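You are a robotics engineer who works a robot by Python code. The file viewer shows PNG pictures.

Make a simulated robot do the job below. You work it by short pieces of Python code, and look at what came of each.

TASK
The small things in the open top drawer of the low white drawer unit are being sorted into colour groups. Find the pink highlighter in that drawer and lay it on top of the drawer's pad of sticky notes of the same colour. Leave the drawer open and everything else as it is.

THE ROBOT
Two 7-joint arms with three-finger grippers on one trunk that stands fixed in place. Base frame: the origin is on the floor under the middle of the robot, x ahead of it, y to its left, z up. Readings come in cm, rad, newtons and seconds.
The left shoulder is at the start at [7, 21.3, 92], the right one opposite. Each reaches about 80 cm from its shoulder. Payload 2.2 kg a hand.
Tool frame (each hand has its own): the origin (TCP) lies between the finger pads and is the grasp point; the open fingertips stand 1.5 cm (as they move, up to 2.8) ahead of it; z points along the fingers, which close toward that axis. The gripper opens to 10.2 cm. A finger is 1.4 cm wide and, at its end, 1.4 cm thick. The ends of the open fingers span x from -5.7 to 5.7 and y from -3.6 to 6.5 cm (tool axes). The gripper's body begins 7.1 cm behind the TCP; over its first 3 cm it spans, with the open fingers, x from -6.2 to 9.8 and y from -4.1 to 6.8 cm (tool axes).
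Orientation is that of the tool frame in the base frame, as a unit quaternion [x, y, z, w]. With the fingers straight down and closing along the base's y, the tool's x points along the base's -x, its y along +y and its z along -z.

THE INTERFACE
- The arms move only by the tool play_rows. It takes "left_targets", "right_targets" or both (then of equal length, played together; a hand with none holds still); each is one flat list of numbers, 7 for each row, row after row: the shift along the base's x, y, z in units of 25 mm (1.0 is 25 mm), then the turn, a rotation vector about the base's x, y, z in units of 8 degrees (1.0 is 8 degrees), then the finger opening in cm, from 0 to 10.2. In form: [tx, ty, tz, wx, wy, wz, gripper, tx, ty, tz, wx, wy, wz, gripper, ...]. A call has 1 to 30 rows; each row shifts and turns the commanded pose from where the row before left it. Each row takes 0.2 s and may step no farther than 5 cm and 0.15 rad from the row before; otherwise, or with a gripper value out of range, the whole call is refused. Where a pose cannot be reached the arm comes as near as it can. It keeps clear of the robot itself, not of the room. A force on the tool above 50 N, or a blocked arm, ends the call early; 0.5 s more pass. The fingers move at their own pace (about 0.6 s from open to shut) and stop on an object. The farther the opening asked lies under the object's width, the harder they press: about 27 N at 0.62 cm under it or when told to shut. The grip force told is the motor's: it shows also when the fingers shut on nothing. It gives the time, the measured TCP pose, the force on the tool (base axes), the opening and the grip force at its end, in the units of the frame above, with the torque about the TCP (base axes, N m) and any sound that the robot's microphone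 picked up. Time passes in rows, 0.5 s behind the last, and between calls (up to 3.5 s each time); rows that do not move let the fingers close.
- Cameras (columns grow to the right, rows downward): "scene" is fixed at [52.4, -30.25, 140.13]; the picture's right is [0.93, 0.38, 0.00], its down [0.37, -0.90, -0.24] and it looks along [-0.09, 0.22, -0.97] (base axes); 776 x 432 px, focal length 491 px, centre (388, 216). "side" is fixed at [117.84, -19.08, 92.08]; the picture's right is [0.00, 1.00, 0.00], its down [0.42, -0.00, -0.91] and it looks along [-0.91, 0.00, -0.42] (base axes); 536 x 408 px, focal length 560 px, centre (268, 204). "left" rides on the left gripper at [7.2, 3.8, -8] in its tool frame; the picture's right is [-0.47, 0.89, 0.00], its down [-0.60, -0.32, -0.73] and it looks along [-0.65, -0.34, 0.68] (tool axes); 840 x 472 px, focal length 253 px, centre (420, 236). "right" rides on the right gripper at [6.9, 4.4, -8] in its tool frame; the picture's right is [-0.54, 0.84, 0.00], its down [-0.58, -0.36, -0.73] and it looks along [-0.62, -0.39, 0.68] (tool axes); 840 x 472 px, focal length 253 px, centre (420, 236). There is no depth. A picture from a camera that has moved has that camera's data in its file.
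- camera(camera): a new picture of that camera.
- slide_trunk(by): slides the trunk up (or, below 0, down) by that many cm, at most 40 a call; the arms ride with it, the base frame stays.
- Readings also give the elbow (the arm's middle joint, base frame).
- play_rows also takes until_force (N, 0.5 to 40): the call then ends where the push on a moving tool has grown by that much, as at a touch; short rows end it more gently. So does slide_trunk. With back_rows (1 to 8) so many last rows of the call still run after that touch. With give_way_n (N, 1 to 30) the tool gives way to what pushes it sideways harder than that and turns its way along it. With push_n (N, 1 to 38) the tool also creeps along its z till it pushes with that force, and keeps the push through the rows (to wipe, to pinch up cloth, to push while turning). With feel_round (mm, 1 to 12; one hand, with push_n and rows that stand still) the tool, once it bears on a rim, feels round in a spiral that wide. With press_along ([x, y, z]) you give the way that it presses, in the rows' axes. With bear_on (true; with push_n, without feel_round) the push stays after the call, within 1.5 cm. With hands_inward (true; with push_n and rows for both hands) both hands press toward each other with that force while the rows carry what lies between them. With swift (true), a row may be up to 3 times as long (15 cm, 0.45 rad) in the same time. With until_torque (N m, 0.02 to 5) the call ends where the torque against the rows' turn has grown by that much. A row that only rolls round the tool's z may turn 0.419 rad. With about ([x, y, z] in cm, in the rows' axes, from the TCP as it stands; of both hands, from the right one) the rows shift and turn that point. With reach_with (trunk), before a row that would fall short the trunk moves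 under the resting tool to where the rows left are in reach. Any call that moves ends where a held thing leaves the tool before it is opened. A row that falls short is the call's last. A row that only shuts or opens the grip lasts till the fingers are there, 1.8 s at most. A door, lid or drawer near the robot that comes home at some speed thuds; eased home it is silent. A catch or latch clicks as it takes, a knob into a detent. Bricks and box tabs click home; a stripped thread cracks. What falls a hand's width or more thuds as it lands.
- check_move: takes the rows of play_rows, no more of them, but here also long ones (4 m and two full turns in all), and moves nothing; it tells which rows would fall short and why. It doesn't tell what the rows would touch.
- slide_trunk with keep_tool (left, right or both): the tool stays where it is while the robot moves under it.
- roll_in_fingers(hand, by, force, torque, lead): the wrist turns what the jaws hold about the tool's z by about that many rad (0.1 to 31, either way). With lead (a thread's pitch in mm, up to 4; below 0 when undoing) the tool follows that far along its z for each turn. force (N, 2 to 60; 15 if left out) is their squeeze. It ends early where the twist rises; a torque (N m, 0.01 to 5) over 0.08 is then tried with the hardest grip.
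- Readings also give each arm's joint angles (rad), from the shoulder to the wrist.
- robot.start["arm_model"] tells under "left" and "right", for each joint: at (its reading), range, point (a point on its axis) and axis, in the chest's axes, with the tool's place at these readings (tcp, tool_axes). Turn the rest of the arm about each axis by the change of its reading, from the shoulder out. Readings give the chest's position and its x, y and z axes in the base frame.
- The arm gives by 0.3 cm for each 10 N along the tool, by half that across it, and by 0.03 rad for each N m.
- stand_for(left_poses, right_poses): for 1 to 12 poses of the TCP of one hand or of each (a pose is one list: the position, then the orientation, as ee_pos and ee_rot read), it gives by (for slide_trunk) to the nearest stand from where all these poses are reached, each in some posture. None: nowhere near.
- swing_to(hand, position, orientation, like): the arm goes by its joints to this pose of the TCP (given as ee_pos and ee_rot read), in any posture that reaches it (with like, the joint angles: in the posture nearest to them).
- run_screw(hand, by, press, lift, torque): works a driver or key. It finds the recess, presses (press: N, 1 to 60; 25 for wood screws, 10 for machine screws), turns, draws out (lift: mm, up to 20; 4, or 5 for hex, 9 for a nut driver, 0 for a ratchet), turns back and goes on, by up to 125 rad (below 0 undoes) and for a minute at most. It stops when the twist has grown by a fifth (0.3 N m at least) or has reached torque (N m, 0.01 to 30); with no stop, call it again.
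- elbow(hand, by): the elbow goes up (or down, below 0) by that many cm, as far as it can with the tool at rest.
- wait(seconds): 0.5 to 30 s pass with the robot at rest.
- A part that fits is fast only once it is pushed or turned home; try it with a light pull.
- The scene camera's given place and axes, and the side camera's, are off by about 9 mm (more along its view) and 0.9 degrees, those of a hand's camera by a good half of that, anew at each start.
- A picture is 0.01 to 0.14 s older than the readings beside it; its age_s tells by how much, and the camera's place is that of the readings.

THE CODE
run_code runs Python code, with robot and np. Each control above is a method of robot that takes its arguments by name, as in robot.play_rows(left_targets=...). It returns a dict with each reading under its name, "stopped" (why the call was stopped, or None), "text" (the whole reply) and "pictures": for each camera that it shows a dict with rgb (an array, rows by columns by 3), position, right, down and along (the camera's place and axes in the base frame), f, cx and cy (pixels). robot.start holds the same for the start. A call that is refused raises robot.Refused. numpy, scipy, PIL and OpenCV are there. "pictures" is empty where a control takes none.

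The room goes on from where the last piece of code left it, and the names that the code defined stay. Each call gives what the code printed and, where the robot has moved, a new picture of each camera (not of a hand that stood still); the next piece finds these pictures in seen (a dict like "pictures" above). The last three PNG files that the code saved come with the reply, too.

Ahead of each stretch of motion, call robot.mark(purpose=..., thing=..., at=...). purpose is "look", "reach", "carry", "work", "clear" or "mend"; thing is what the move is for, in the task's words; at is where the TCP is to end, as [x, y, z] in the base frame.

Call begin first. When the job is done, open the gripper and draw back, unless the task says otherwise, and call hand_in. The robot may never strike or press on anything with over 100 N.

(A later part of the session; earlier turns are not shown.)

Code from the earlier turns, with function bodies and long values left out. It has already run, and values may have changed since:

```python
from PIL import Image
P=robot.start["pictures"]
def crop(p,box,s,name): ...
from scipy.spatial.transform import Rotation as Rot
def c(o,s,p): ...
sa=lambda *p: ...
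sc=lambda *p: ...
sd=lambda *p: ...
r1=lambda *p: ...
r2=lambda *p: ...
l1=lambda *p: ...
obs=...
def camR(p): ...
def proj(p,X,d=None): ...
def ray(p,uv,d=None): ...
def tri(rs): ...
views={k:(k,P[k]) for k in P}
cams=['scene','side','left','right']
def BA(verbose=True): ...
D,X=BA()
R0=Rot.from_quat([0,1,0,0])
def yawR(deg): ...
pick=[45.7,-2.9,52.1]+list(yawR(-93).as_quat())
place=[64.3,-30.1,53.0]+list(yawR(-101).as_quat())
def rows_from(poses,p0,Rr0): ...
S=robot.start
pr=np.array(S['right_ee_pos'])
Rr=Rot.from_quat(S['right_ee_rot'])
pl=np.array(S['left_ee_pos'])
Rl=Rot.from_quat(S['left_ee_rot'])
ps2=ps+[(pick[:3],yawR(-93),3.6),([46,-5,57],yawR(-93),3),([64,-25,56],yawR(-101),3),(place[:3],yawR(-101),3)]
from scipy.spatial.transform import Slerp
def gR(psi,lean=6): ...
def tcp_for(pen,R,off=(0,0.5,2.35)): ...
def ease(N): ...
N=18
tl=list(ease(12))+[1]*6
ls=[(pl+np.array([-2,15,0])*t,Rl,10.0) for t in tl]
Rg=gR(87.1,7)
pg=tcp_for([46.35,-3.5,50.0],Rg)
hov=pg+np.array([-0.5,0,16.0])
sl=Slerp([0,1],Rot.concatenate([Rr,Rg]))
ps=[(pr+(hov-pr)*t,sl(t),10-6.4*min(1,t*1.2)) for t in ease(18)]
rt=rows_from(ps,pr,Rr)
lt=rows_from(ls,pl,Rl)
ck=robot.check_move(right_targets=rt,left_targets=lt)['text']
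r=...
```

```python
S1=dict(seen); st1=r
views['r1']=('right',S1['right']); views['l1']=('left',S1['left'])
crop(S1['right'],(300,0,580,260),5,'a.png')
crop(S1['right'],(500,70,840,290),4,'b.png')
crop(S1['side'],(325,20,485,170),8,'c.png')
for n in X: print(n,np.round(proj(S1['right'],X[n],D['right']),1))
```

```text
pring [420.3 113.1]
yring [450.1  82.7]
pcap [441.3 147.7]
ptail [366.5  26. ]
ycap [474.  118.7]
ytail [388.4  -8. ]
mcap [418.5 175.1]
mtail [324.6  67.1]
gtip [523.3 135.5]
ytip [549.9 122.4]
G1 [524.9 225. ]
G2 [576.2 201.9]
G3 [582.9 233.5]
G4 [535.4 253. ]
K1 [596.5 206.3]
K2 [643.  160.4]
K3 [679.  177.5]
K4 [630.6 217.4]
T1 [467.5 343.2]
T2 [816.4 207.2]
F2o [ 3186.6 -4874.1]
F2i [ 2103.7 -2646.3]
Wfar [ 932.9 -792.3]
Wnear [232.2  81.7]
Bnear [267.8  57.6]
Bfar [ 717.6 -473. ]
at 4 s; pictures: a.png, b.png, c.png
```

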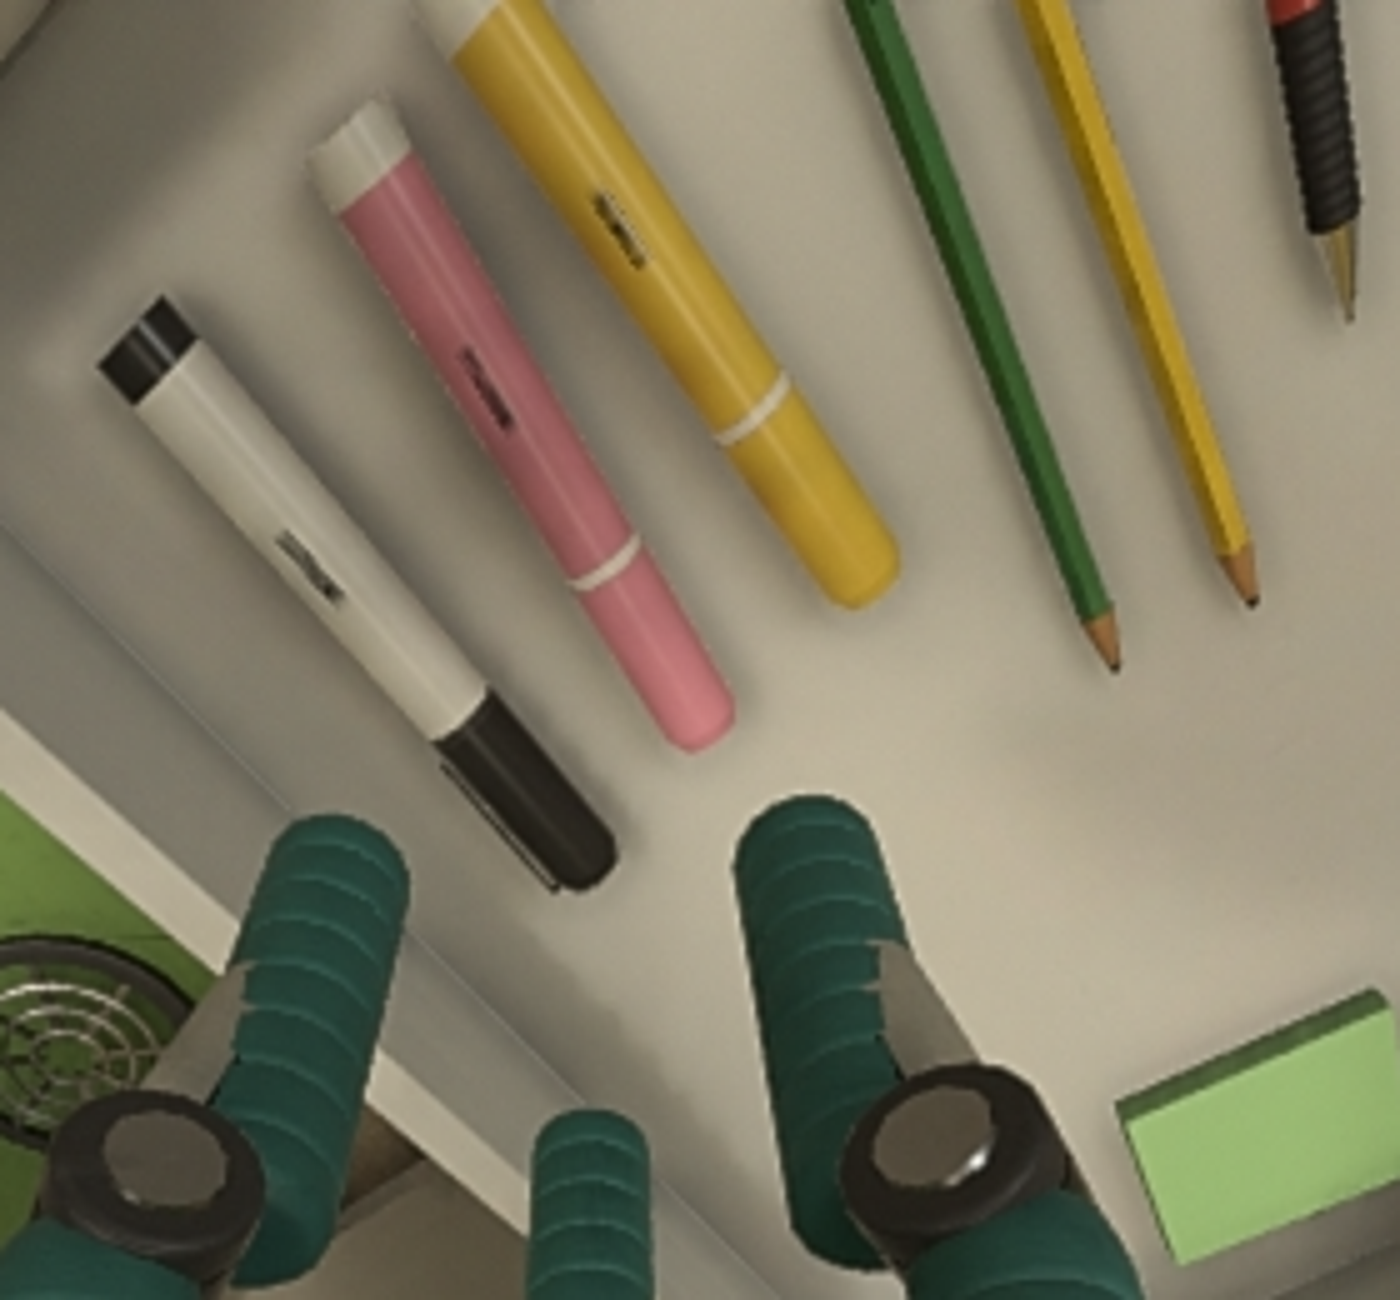

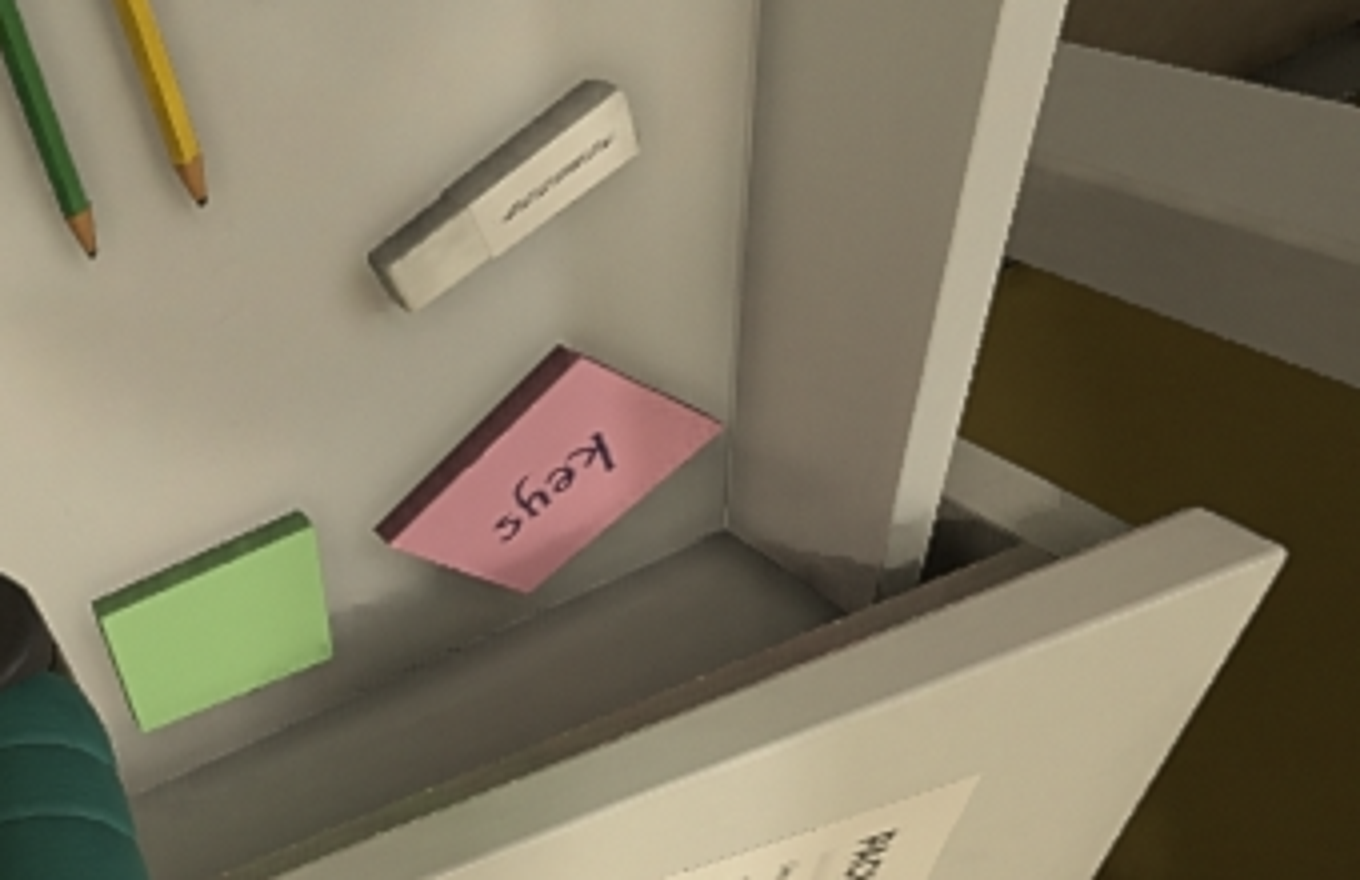

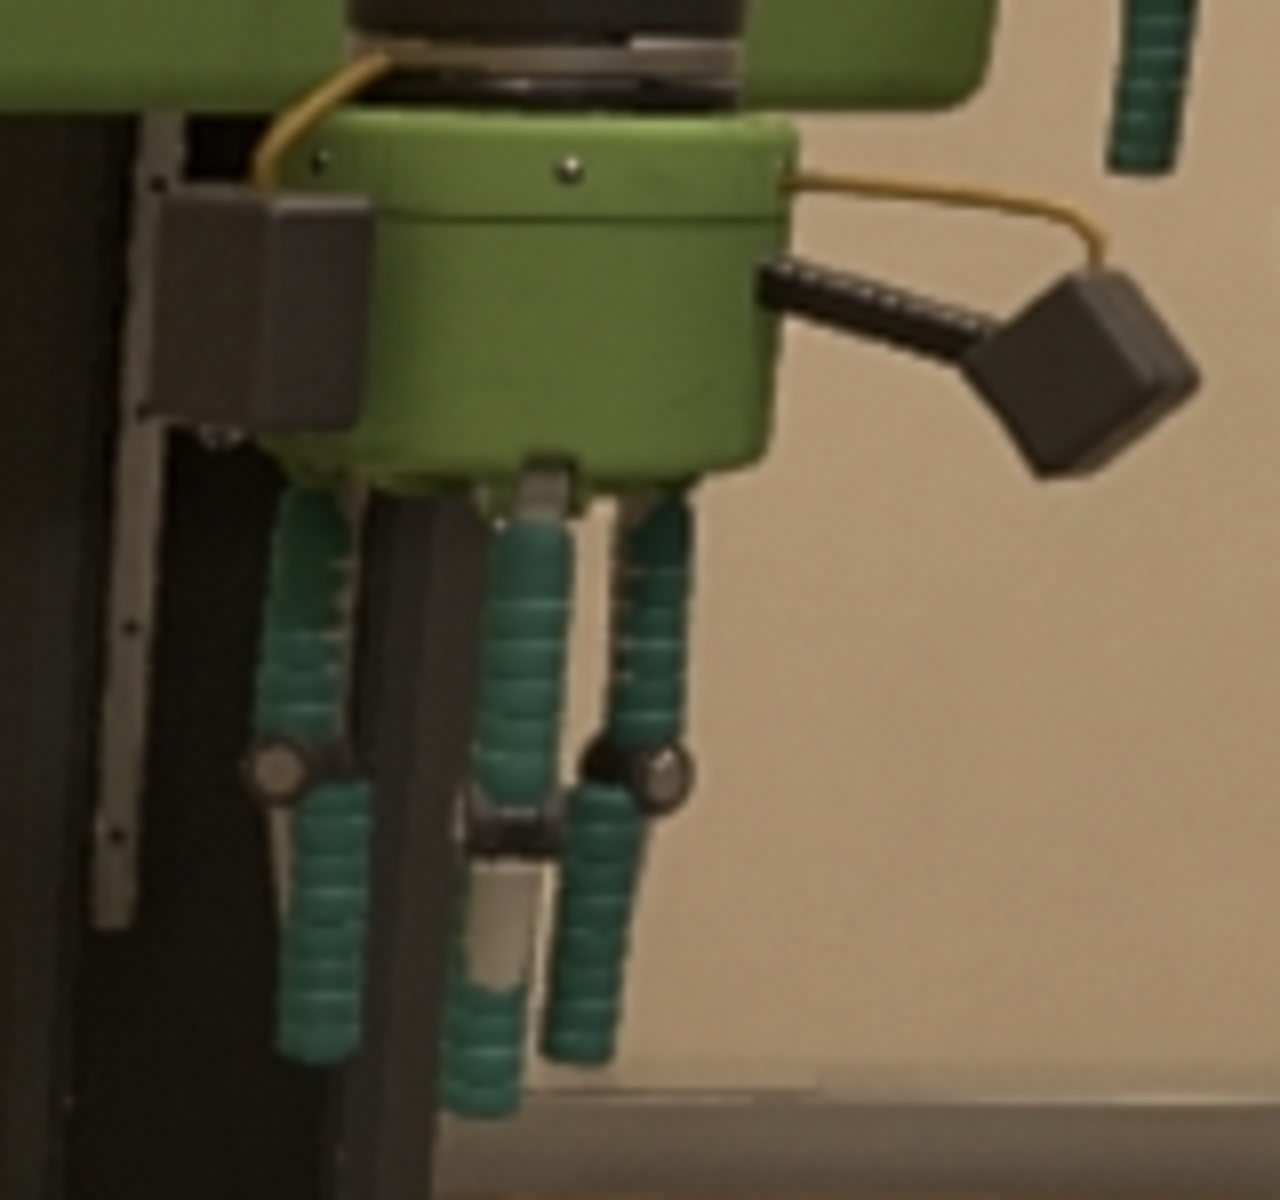

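```python
a1=lambda *p:c((300,0),5,p); b1=lambda *p:c((500,70),4,p); c1=lambda *p:c((325,20),8,p)
for n,uv in dict(pring=a1(605,562),yring=a1(752,410),ptail=a1(343,126),mtail=a1(130,331),gtip=a1(1116,672),ytip=a1(1254,606),G1=a1(1126,1122),G2=b1(313,528),G3=b1(331,656),G4=b1(145,732),K1=b1(390,543),K2=b1(580,357),K3=b1(722,428),K4=b1(527,593),T2=b1(1285,551)).items(): obs[n]['r1']=uv
obs.pop('Bnear')
D,X=BA()
Rt=Rot.from_quat(st1['right_ee_rot']);pt=np.array(st1['right_ee_pos'])
rho=3.57/2+0.7
for a,uv in [(90,c1(480,1108)),(210,c1(317,1056)),(330,c1(577,1055))]:
    q=pt+Rt.apply([rho*np.cos(np.radians(a)),rho*np.sin(np.radians(a)),2.8])
    print(a,q,proj(S1['side'],q,D['side']),uv)
def onz(p,uv,z,d):
    o,v=ray(p,uv,d); return o+v*(z-o[2])/v[2]
# pen radius from silhouettes
A=X['pcap'];u=(X['ptail']-A);u/=np.linalg.norm(u)
for uv in [a1(340,215),a1(413,153),a1(568,578),a1(635,532),a1(665,735),a1(730,692)]:
    o,v=ray(S1['right'],uv,D['right']); n=np.cross(u,v); n/=np.linalg.norm(n); print(round((o-A)@n,2))
robot.mark(purpose="reach",thing="pink highlighter",at=[float(a) for a in pg])
r=robot.slide_trunk(by=-10); print(r['text'])
```

```text
scene [ 0.224   0.243   0.6504 -0.0103 -0.0093  0.0031]
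side [-0.1432 -0.076  -0.09   -0.0062 -0.0041 -0.0069]
left [ 0.1915 -0.0312 -0.4043 -0.0035 -0.0009 -0.003 ]
right [ 0.1255 -0.008   0.0638 -0.0011 -0.0036 -0.0024]
pring [46.32 -5.37 49.92] {'scene': (0.1, 0.3), 'side': (-0.3, -0.1), 'right': (0.2, -0.2), 'left': (0.0, -0.0), 'r1': (0.1, -0.1)}
yring [50.1  -4.87 49.92] {'scene': (-0.0, 0.2), 'side': (-0.5, -0.1), 'right': (0.2, -0.2), 'left': (0.2, -0.4), 'r1': (0.3, -0.0)}
pcap [46.09 -9.77 49.85] {'scene': (-0.2, -0.6), 'side': (-0.3, 0.4), 'right': (0.2, -0.1), 'left': (-0.2, 0.4)}
ptail [46.73  2.64 50.  ] {'scene': (-0.1, 0.0), 'side': (0.3, -0.2), 'right': (-0.2, 0.6), 'left': (-0.4, -0.2), 'r1': (-0.6, -0.1)}
ycap [50.48 -9.23 49.89] {'scene': (-0.5, -0.7), 'side': (-0.0, 0.4), 'right': (-0.1, 0.0), 'left': (-0.0, 0.6)}
ytail [49.42  3.15 49.94] {'scene': (0.7, 0.0), 'side': (-0.1, -0.4), 'right': (-0.2, -0.1), 'left': (0.2, -0.2)}
mcap [ 42.12 -10.94  49.88] {'scene': (-0.1, -0.5), 'side': (-0.1, 0.1), 'right': (-0.2, -0.1), 'left': (0.2, 0.4)}
mtail [41.89  2.75 49.91] {'scene': (0.2, 1.1), 'side': (-0.2, -0.4), 'left': (0.3, -0.3), 'r1': (-0.1, -0.1)}
gtip [ 54.16 -14.54  49.38] {'scene': (-0.1, -0.3), 'side': (0.3, 0.2), 'left': (-0.2, -0.4), 'r1': (0.4, 0.3)}
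ytip [ 57.14 -15.01  49.41] {'scene': (-0.1, -0.2), 'side': (0.2, 0.3), 'left': (0.1, 0.1), 'r1': (0.1, 0.3)}
G1 [ 49.65 -27.6   50.03] {'scene': (-0.5, -0.0), 'side': (0.2, 0.1), 'right': (-0.3, -0.0), 'left': (0.6, -0.1), 'r1': (0.4, 0.2)}
G2 [ 57.07 -28.39  50.  ] {'scene': (-0.2, -0.5), 'side': (-0.7, 0.0), 'right': (0.2, 0.5), 'left': (0.4, 0.3), 'r1': (-0.5, -0.2)}
G3 [ 56.43 -35.79  50.08] {'side': (0.1, -0.3), 'right': (-0.4, -0.5), 'left': (-0.1, 0.0), 'r1': (0.5, -0.3)}
G4 [ 48.94 -35.07  50.11] {'scene': (-0.2, 0.2), 'side': (0.2, 0.1), 'right': (0.2, 0.3), 'left': (-0.3, -0.2), 'r1': (0.0, -0.1)}
K1 [ 59.28 -31.14  50.06] {'scene': (0.6, 0.0), 'side': (0.5, 0.2), 'right': (-0.2, -0.0), 'left': (-0.8, -0.2), 'r1': (0.1, 0.4)}
K2 [ 65.61 -27.06  49.95] {'scene': (0.1, 0.4), 'right': (0.4, -0.1), 'left': (0.3, -0.0), 'r1': (-0.2, 0.3)}
K3 [ 69.61 -33.39  50.09] {'scene': (-0.0, 0.0), 'right': (-0.0, -0.4), 'left': (0.1, 0.1), 'r1': (0.1, 0.1)}
K4 [ 63.39 -37.53  49.97] {'side': (0.0, -0.1), 'right': (-0.3, -0.2), 'left': (-0.1, 0.4), 'r1': (0.0, -0.5)}
T1 [ 33.21 -35.17  59.95] {'scene': (0.2, 0.4), 'right': (-0.1, -0.1), 'side': (0.4, -0.1)}
T2 [ 75.02 -34.89  59.94] {'scene': (0.4, -0.1), 'right': (0.7, 0.2), 'left': (-0.1, 0.3), 'side': (-0.3, -0.2), 'r1': (-0.3, -0.2)}
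F2o [74.68  9.12 57.61] {'scene': (0.3, -0.4), 'left': (-0.6, 0.4), 'right': (0.0, -0.4)}
F2i [74.84  7.68 57.29] {'scene': (-0.3, 0.5), 'left': (0.6, -0.4), 'right': (0.0, 0.3)}
Wfar [70.5   6.24 54.77] {'scene': (-0.5, 0.6), 'side': (0.4, 0.0), 'right': (0.3, 0.3), 'left': (-0.5, -0.2)}
Wnear [37.37  6.05 54.8 ] {'scene': (0.2, -0.3), 'side': (-0.3, 0.1)}
Bfar [70.09  5.97 49.42] {'right': (0.0, 0.0), 'left': (-0.0, -0.0)}
90 [47.92581934 -3.72346455 65.71503162] [384.84382268 159.85238383] (385.0, 158.5)
210 [44.12179283 -5.69054951 65.28417883] [365.37738981 152.96978998] (364.625, 152.0)
330 [44.33660423 -1.39183285 65.26038506] [396.49196881 153.82111938] (397.125, 151.875)
0.75
-0.76
0.79
-0.78
0.84
-0.81
time: 6.1
left_ee_pos: [32.94, 14.7, 69.2]
left_ee_rot: [-0.001, 1.0, 0.0, 0.0]
left_ft_force: [0.2, 1.0, -0.4]
left_moment: [-0.02, 0.01, -0.01]
left_width: 10.03
left_grip_force: 0.0
left_joint angles: [1.662, 0.833, -1.319, 2.334, 1.838, -1.756, 1.532]
left_elbow: [29.09, 41.82, 85.0]
right_ee_pos: [45.04, -3.58, 58.35]
right_ee_rot: [0.723, 0.688, 0.041, 0.045]
right_ft_force: [0.1, -0.7, -0.4]
right_moment: [0.0, 0.01, 0.02]
right_width: 3.57
right_grip_force: 0.0
right_joint angles: [1.271, 0.375, -1.302, 1.833, 1.213, -1.775, 2.988]
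right_elbow: [34.95, -29.75, 74.1]
trunk travel left (down, up): [-35.7, 58.3]
chest position: [-0.01, 0.06, 82.06]
chest axes: [[1.0, 0.0, 0.0], [0.0, 1.0, 0.0], [0.0, 0.0, 1.0]]
at 6 s; pictures: scene, right, left, side
```

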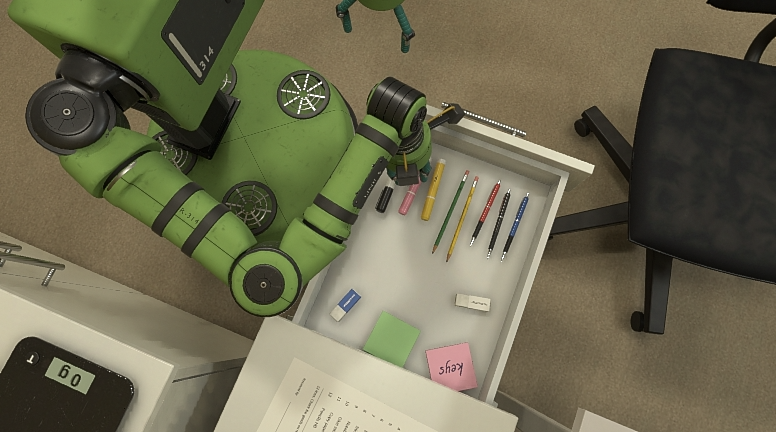

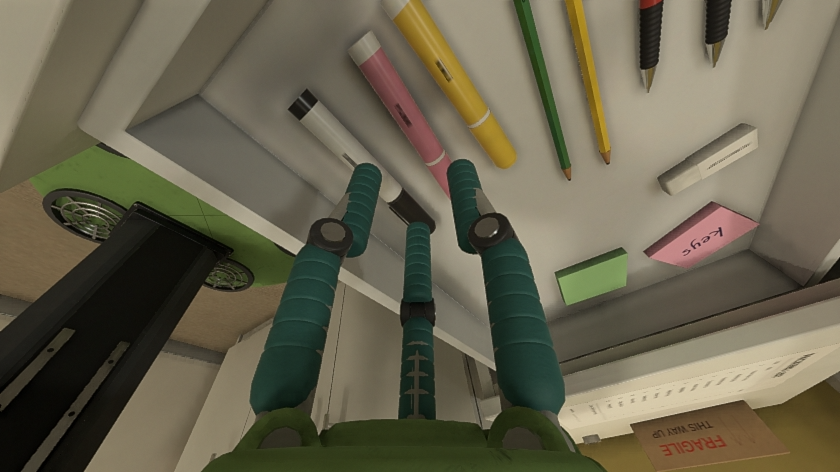

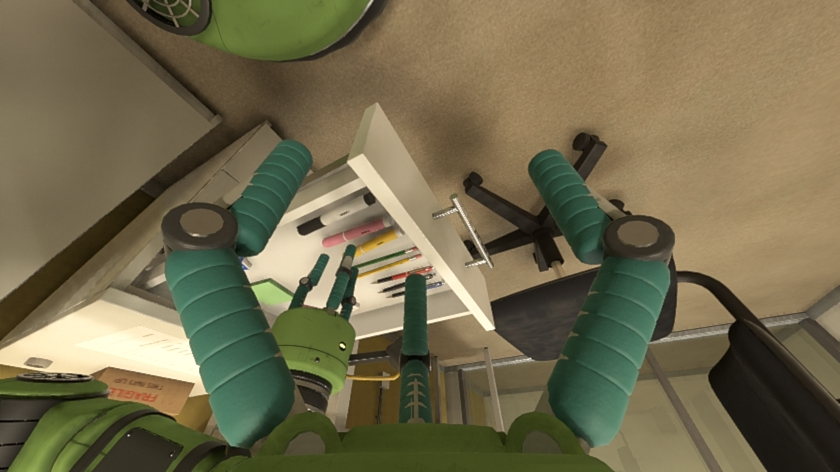

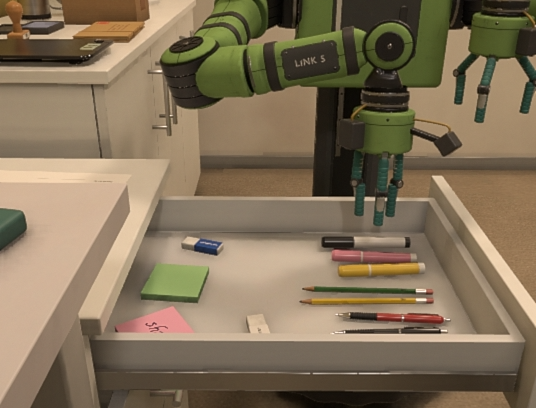

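```python
from PIL import ImageDraw
S2=dict(seen); st2=r
views['r2']=('right',S2['right'])
def overlay(p,d,box,s,name,lines):
    im=Image.fromarray(p['rgb']).crop(box).resize(((box[2]-box[0])*s,(box[3]-box[1])*s),Image.BICUBIC); dr=ImageDraw.Draw(im)
    for L,col in lines:
        uv=(proj(p,np.array(L),d)-box[:2])*s
        dr.line([tuple(a) for a in uv],fill=col,width=1)
    im.save(name)
def tips(pt,Rt,w,z=2.7,col='red'):
    rho=w/2+0.7; t=np.linspace(0,2*np.pi,30)
    return [(np.array(pt)+Rt.apply(np.c_[rho*np.cos(np.radians(a))+.7*np.cos(t),rho*np.sin(np.radians(a))+.7*np.sin(t),z+0*t]),col) for a in (90,210,330)]
Rt=Rot.from_quat(r['right_ee_rot']);pt=np.array(r['right_ee_pos'])
L=tips(pt,Rt,3.57)
overlay(S2['right'],D['right'],(280,0,640,270),4,'a.png',L)
overlay(S2['side'],D['side'],(310,160,450,290),8,'b.png',L)
overlay(S2['left'],D['left'],(280,180,420,320),8,'c.png',L)
for n in ['pring','yring','ptail','mtail','gtip','ytip']: print(n,np.round((proj(S2['right'],X[n],D['right'])-(280,0))*4,0))
```

```text
pring [619. 628.]
yring [795. 471.]
ptail [310. 154.]
mtail [ 64. 392.]
gtip [1159.  722.]
ytip [1314.  658.]
at 6 s; pictures: a.png, b.png, c.png
```

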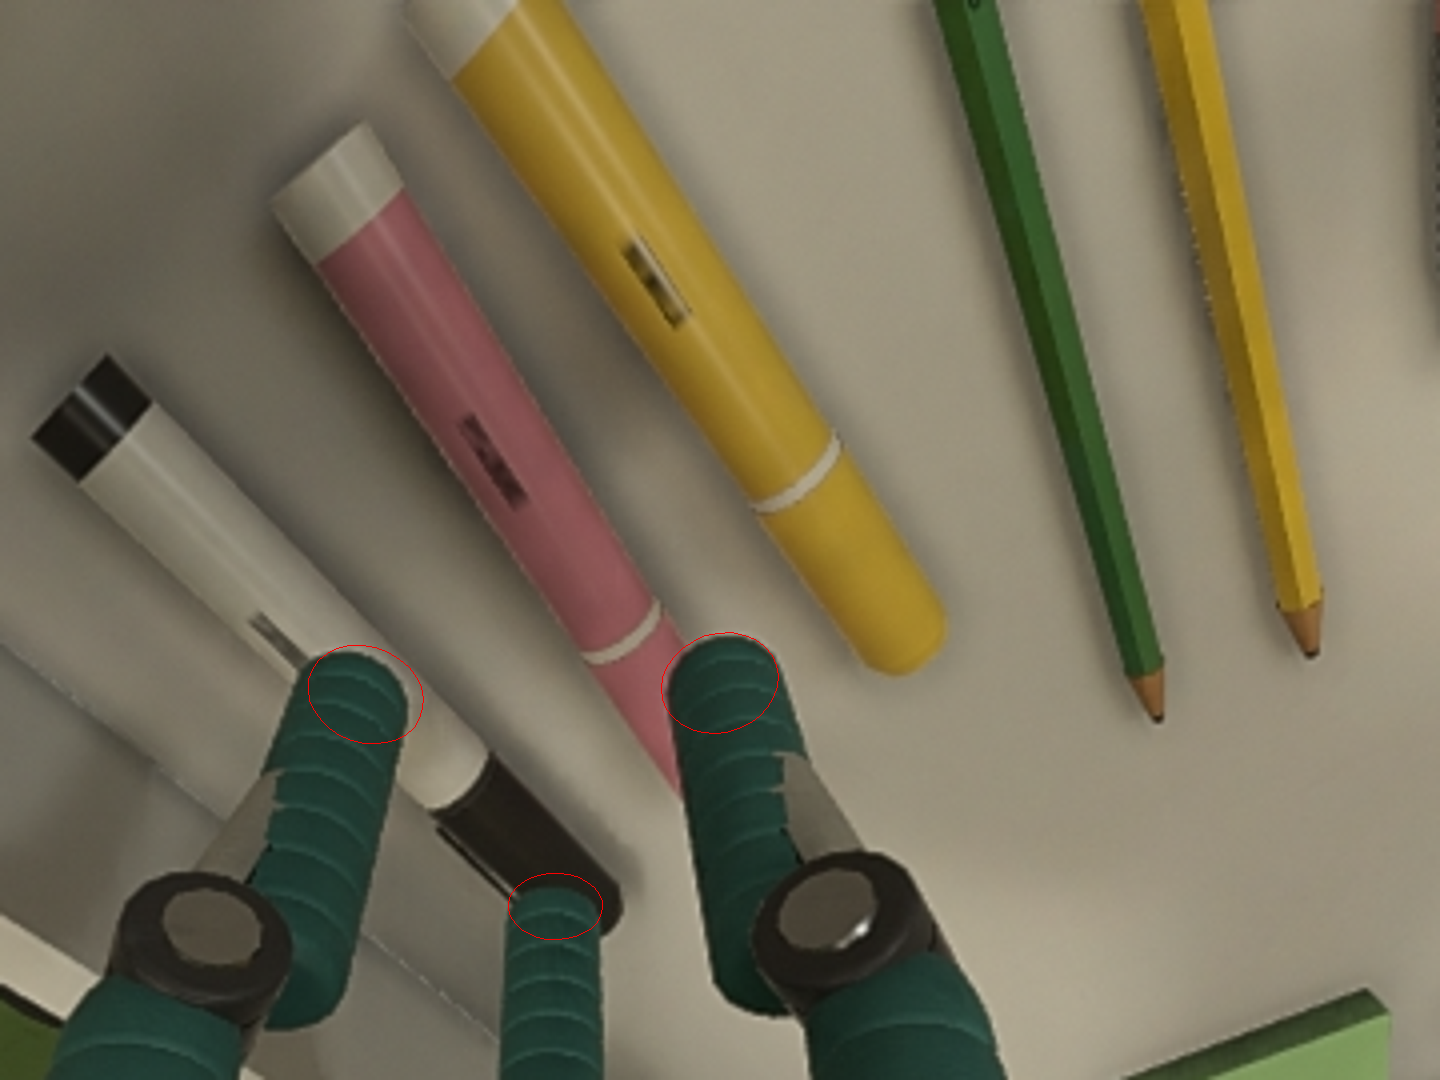

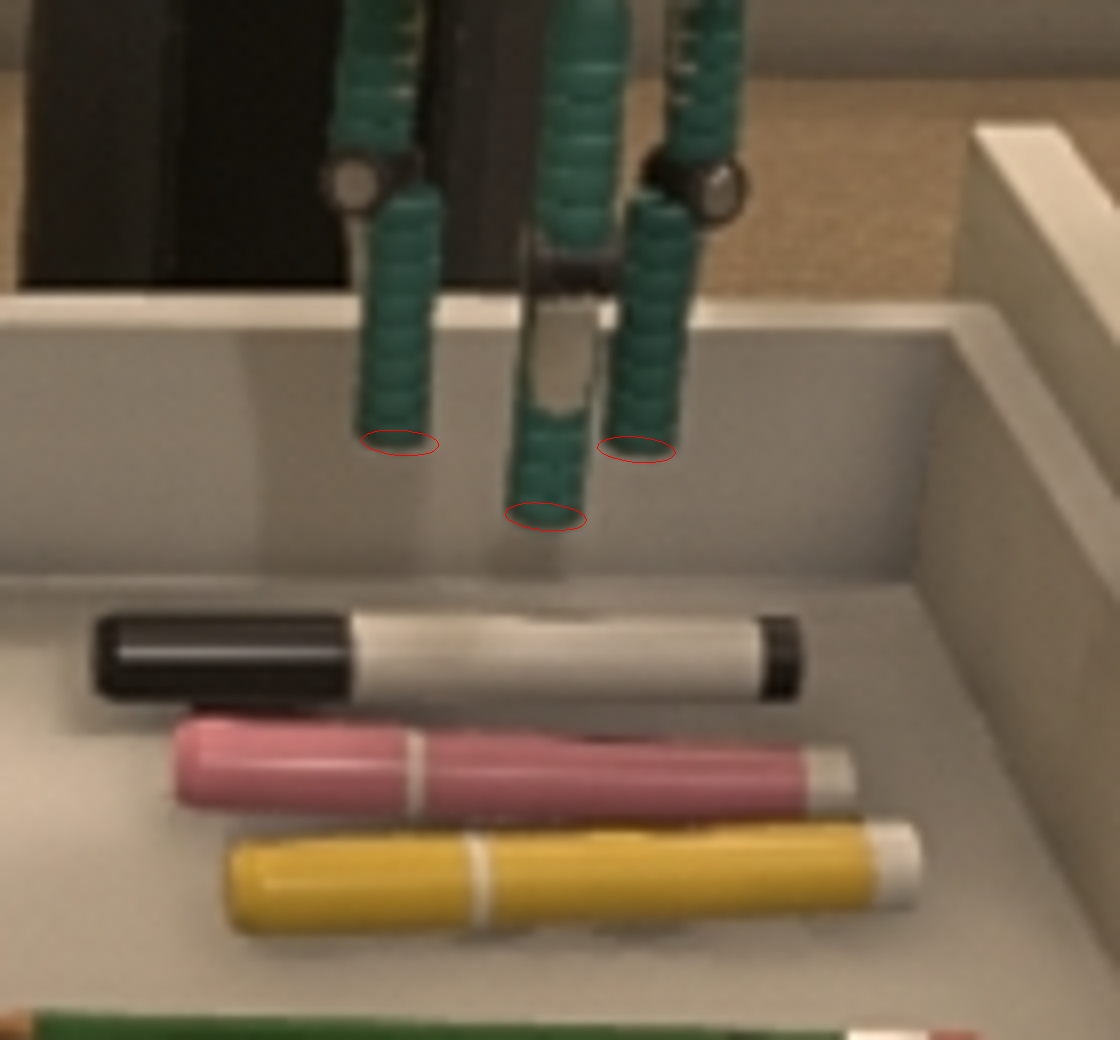

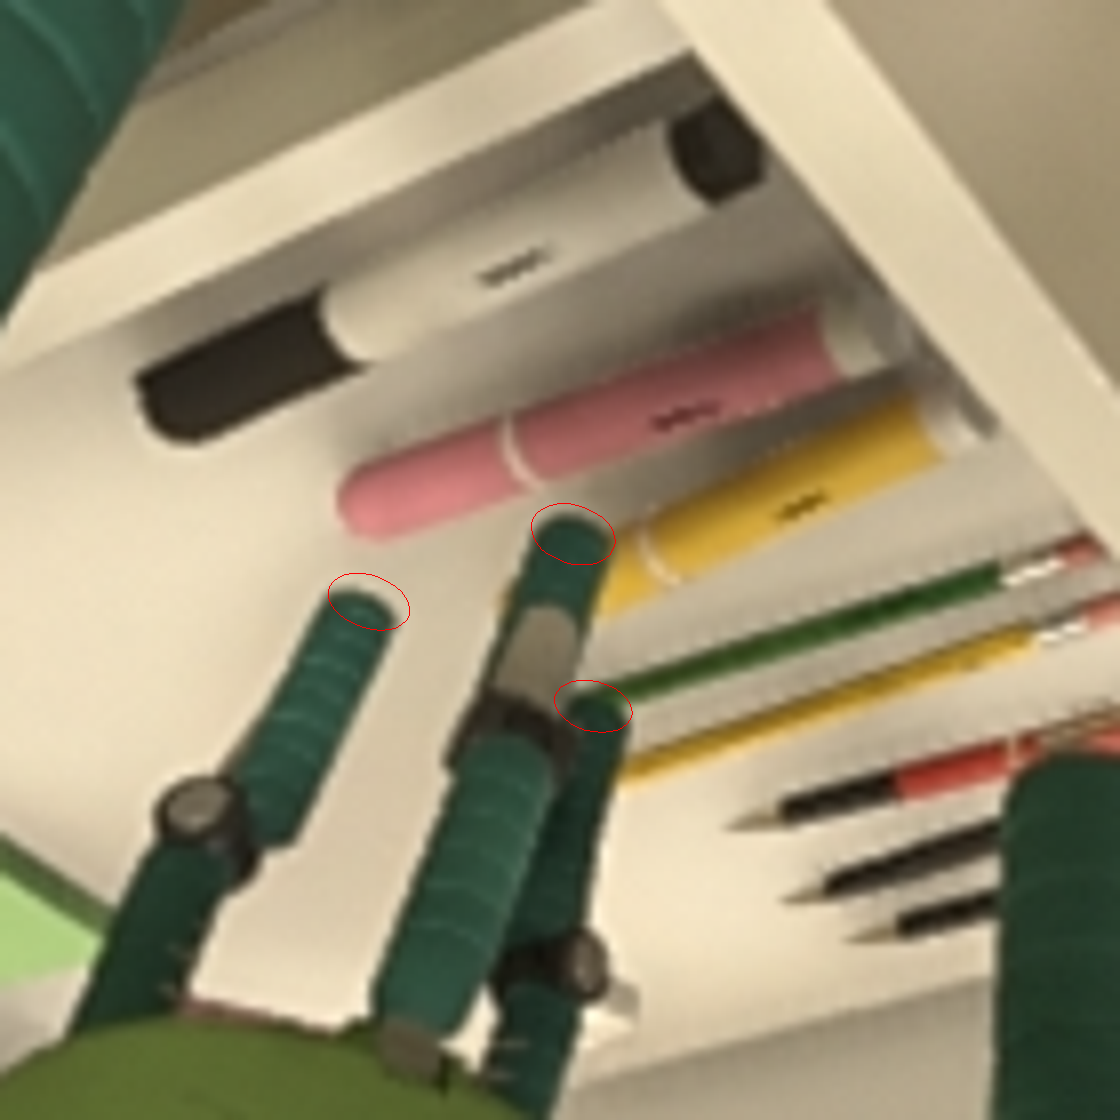

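```python
def shift_rows(d,N,g):
    t=np.r_[0,ease(N)]; out=[]
    for a in np.diff(t): out+=list(np.array(d)*a/2.5)+[0,0,0,g]
    return [float(a) for a in out]
rt=shift_rows([0.35,-0.05,-6.15],14,3.6)
ck=robot.check_move(right_targets=rt)['text']; print(ck)
if ck.startswith('every row'):
    robot.mark(purpose="reach",thing="pink highlighter",at=[45.4,-3.6,52.15])
    r=robot.play_rows(right_targets=rt,until_force=4); print(r['text'])
    p=robot.camera(camera='right')['pictures']['right']; crop(p,(280,20,640,340),4,'a.png')
    p=robot.camera(camera='side')['pictures']['side']; crop(p,(310,180,450,300),8,'b.png')
```

```text
every row is in reach
time: 9.7
left_ee_pos: [32.93, 14.69, 69.16]
left_ee_rot: [0.0, 1.0, 0.0, 0.0]
left_ft_force: [0.0, 0.0, -0.4]
left_moment: [0.0, -0.01, 0.01]
left_width: 10.03
left_grip_force: 0.1
left_joint angles: [1.66, 0.833, -1.319, 2.334, 1.838, -1.756, 1.532]
left_elbow: [29.14, 41.98, 84.81]
right_ee_pos: [45.38, -3.48, 52.07]
right_ee_rot: [0.723, 0.689, 0.039, 0.044]
right_ft_force: [0.3, 0.6, 0.9]
right_moment: [0.02, 0.02, 0.02]
right_width: 3.57
right_grip_force: 0.1
right_joint angles: [1.166, 0.375, -1.37, 1.775, 1.091, -1.669, 2.948]
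right_elbow: [33.81, -29.7, 71.16]
right joints allow a turn about the tool's z of: [0.349, -6.109]
trunk travel left (down, up): [-35.7, 58.3]
chest position: [-0.01, 0.06, 82.06]
chest axes: [[1.0, 0.0, 0.0], [0.0, 1.0, 0.0], [0.0, 0.0, 1.0]]
at 10 s; pictures: scene, right, side, a.png, b.png
```

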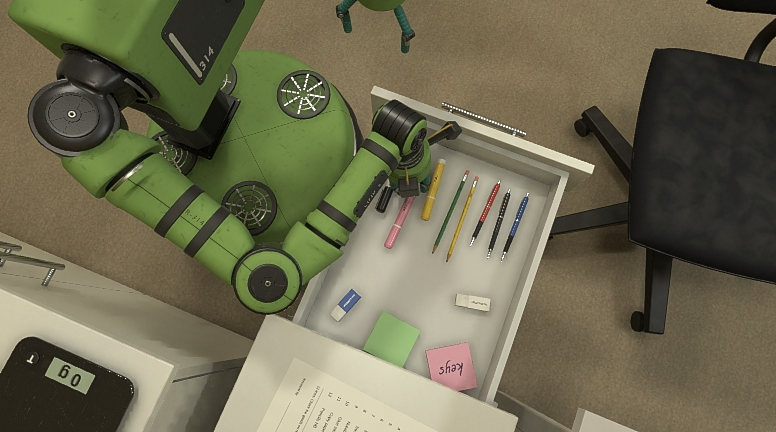

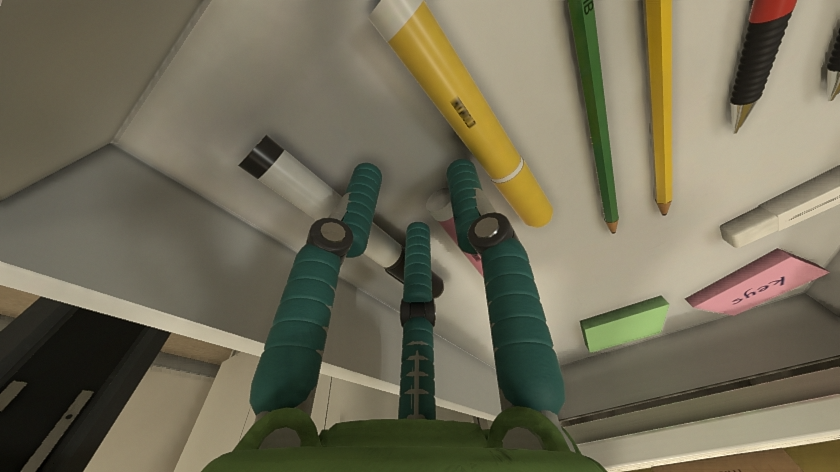

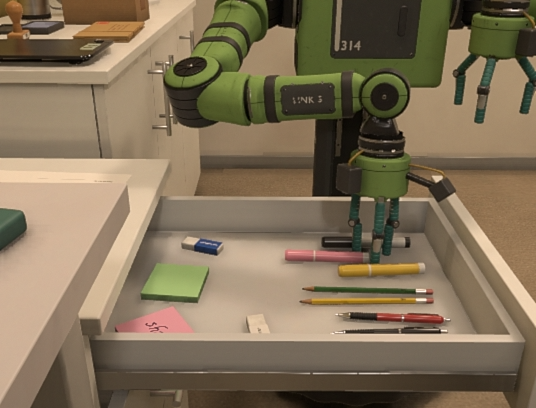

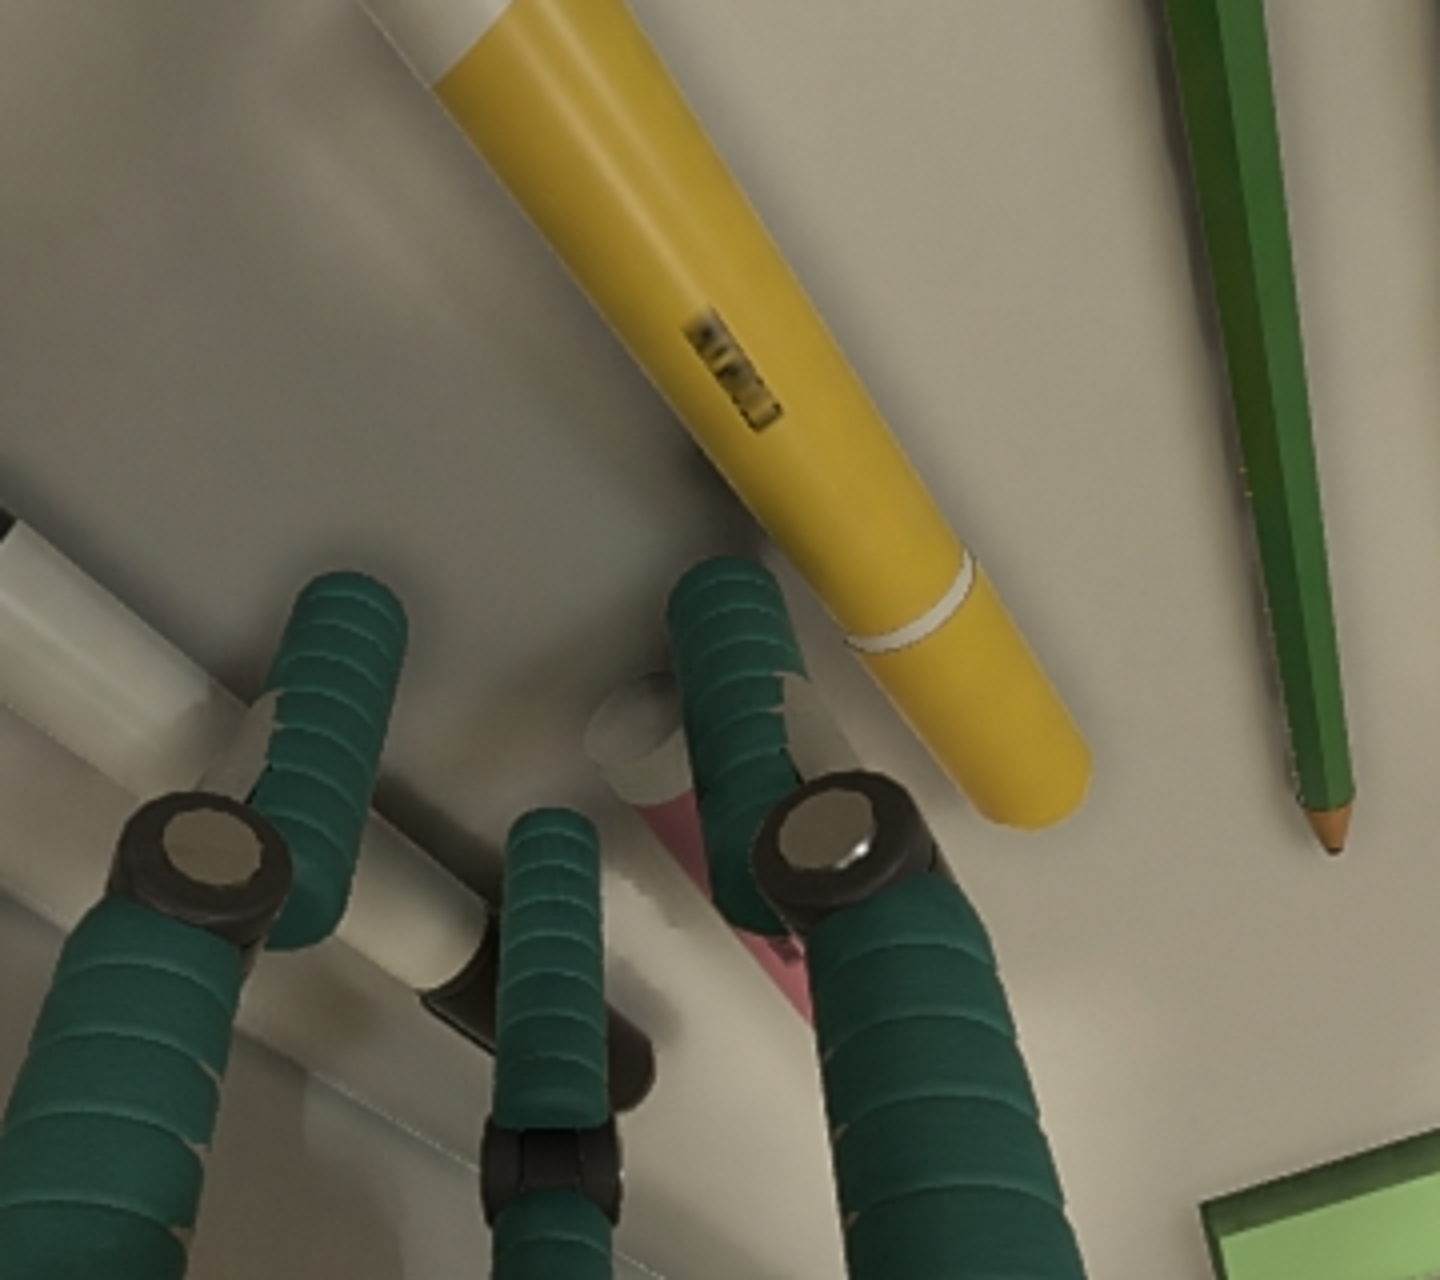

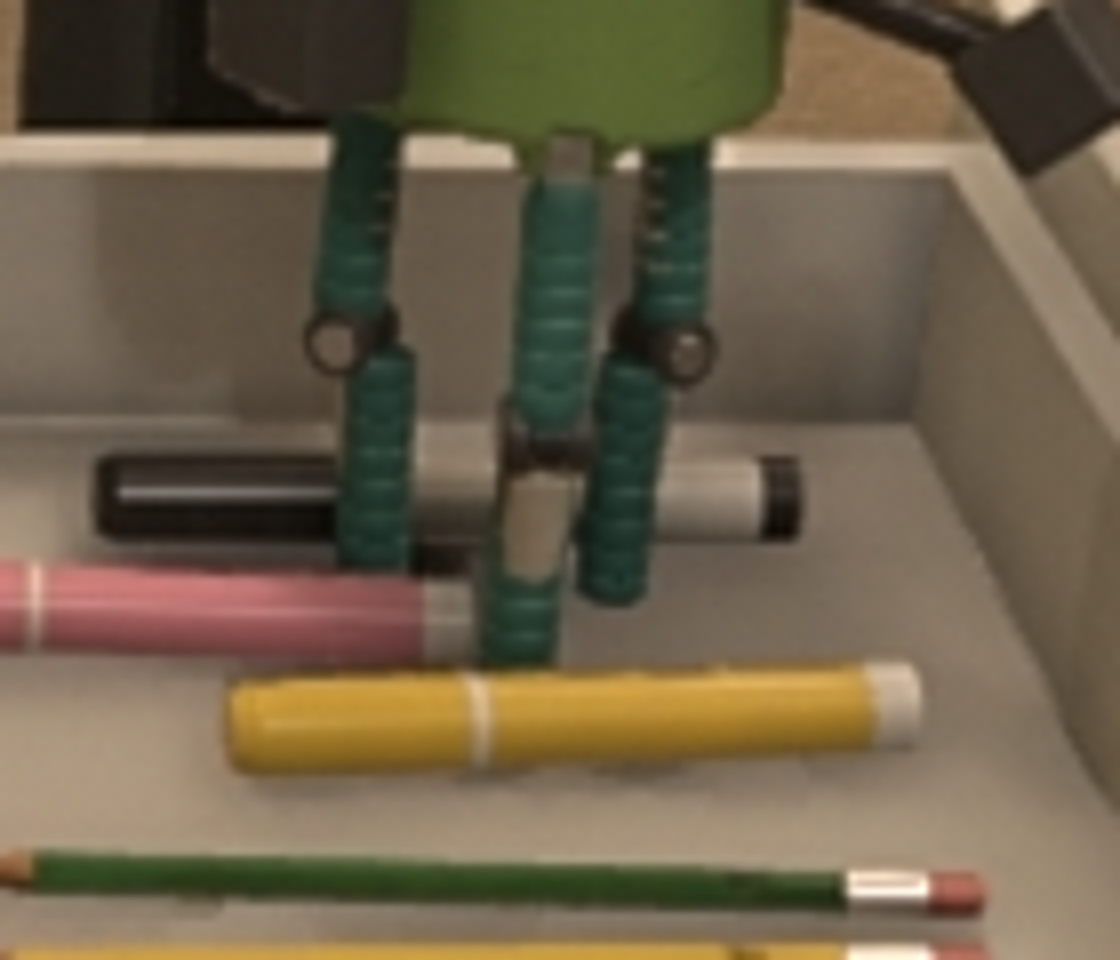

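```python
st3=r
S3={k:robot.camera(camera=k)['pictures'][k] for k in cams}
crop(S3['scene'],(360,160,460,270),9,'a.png')
crop(S3['side'],(270,220,440,290),8,'b.png')
crop(S3['left'],(260,190,400,300),8,'c.png')
```

```text
at 10 s; pictures: a.png, b.png, c.png
```

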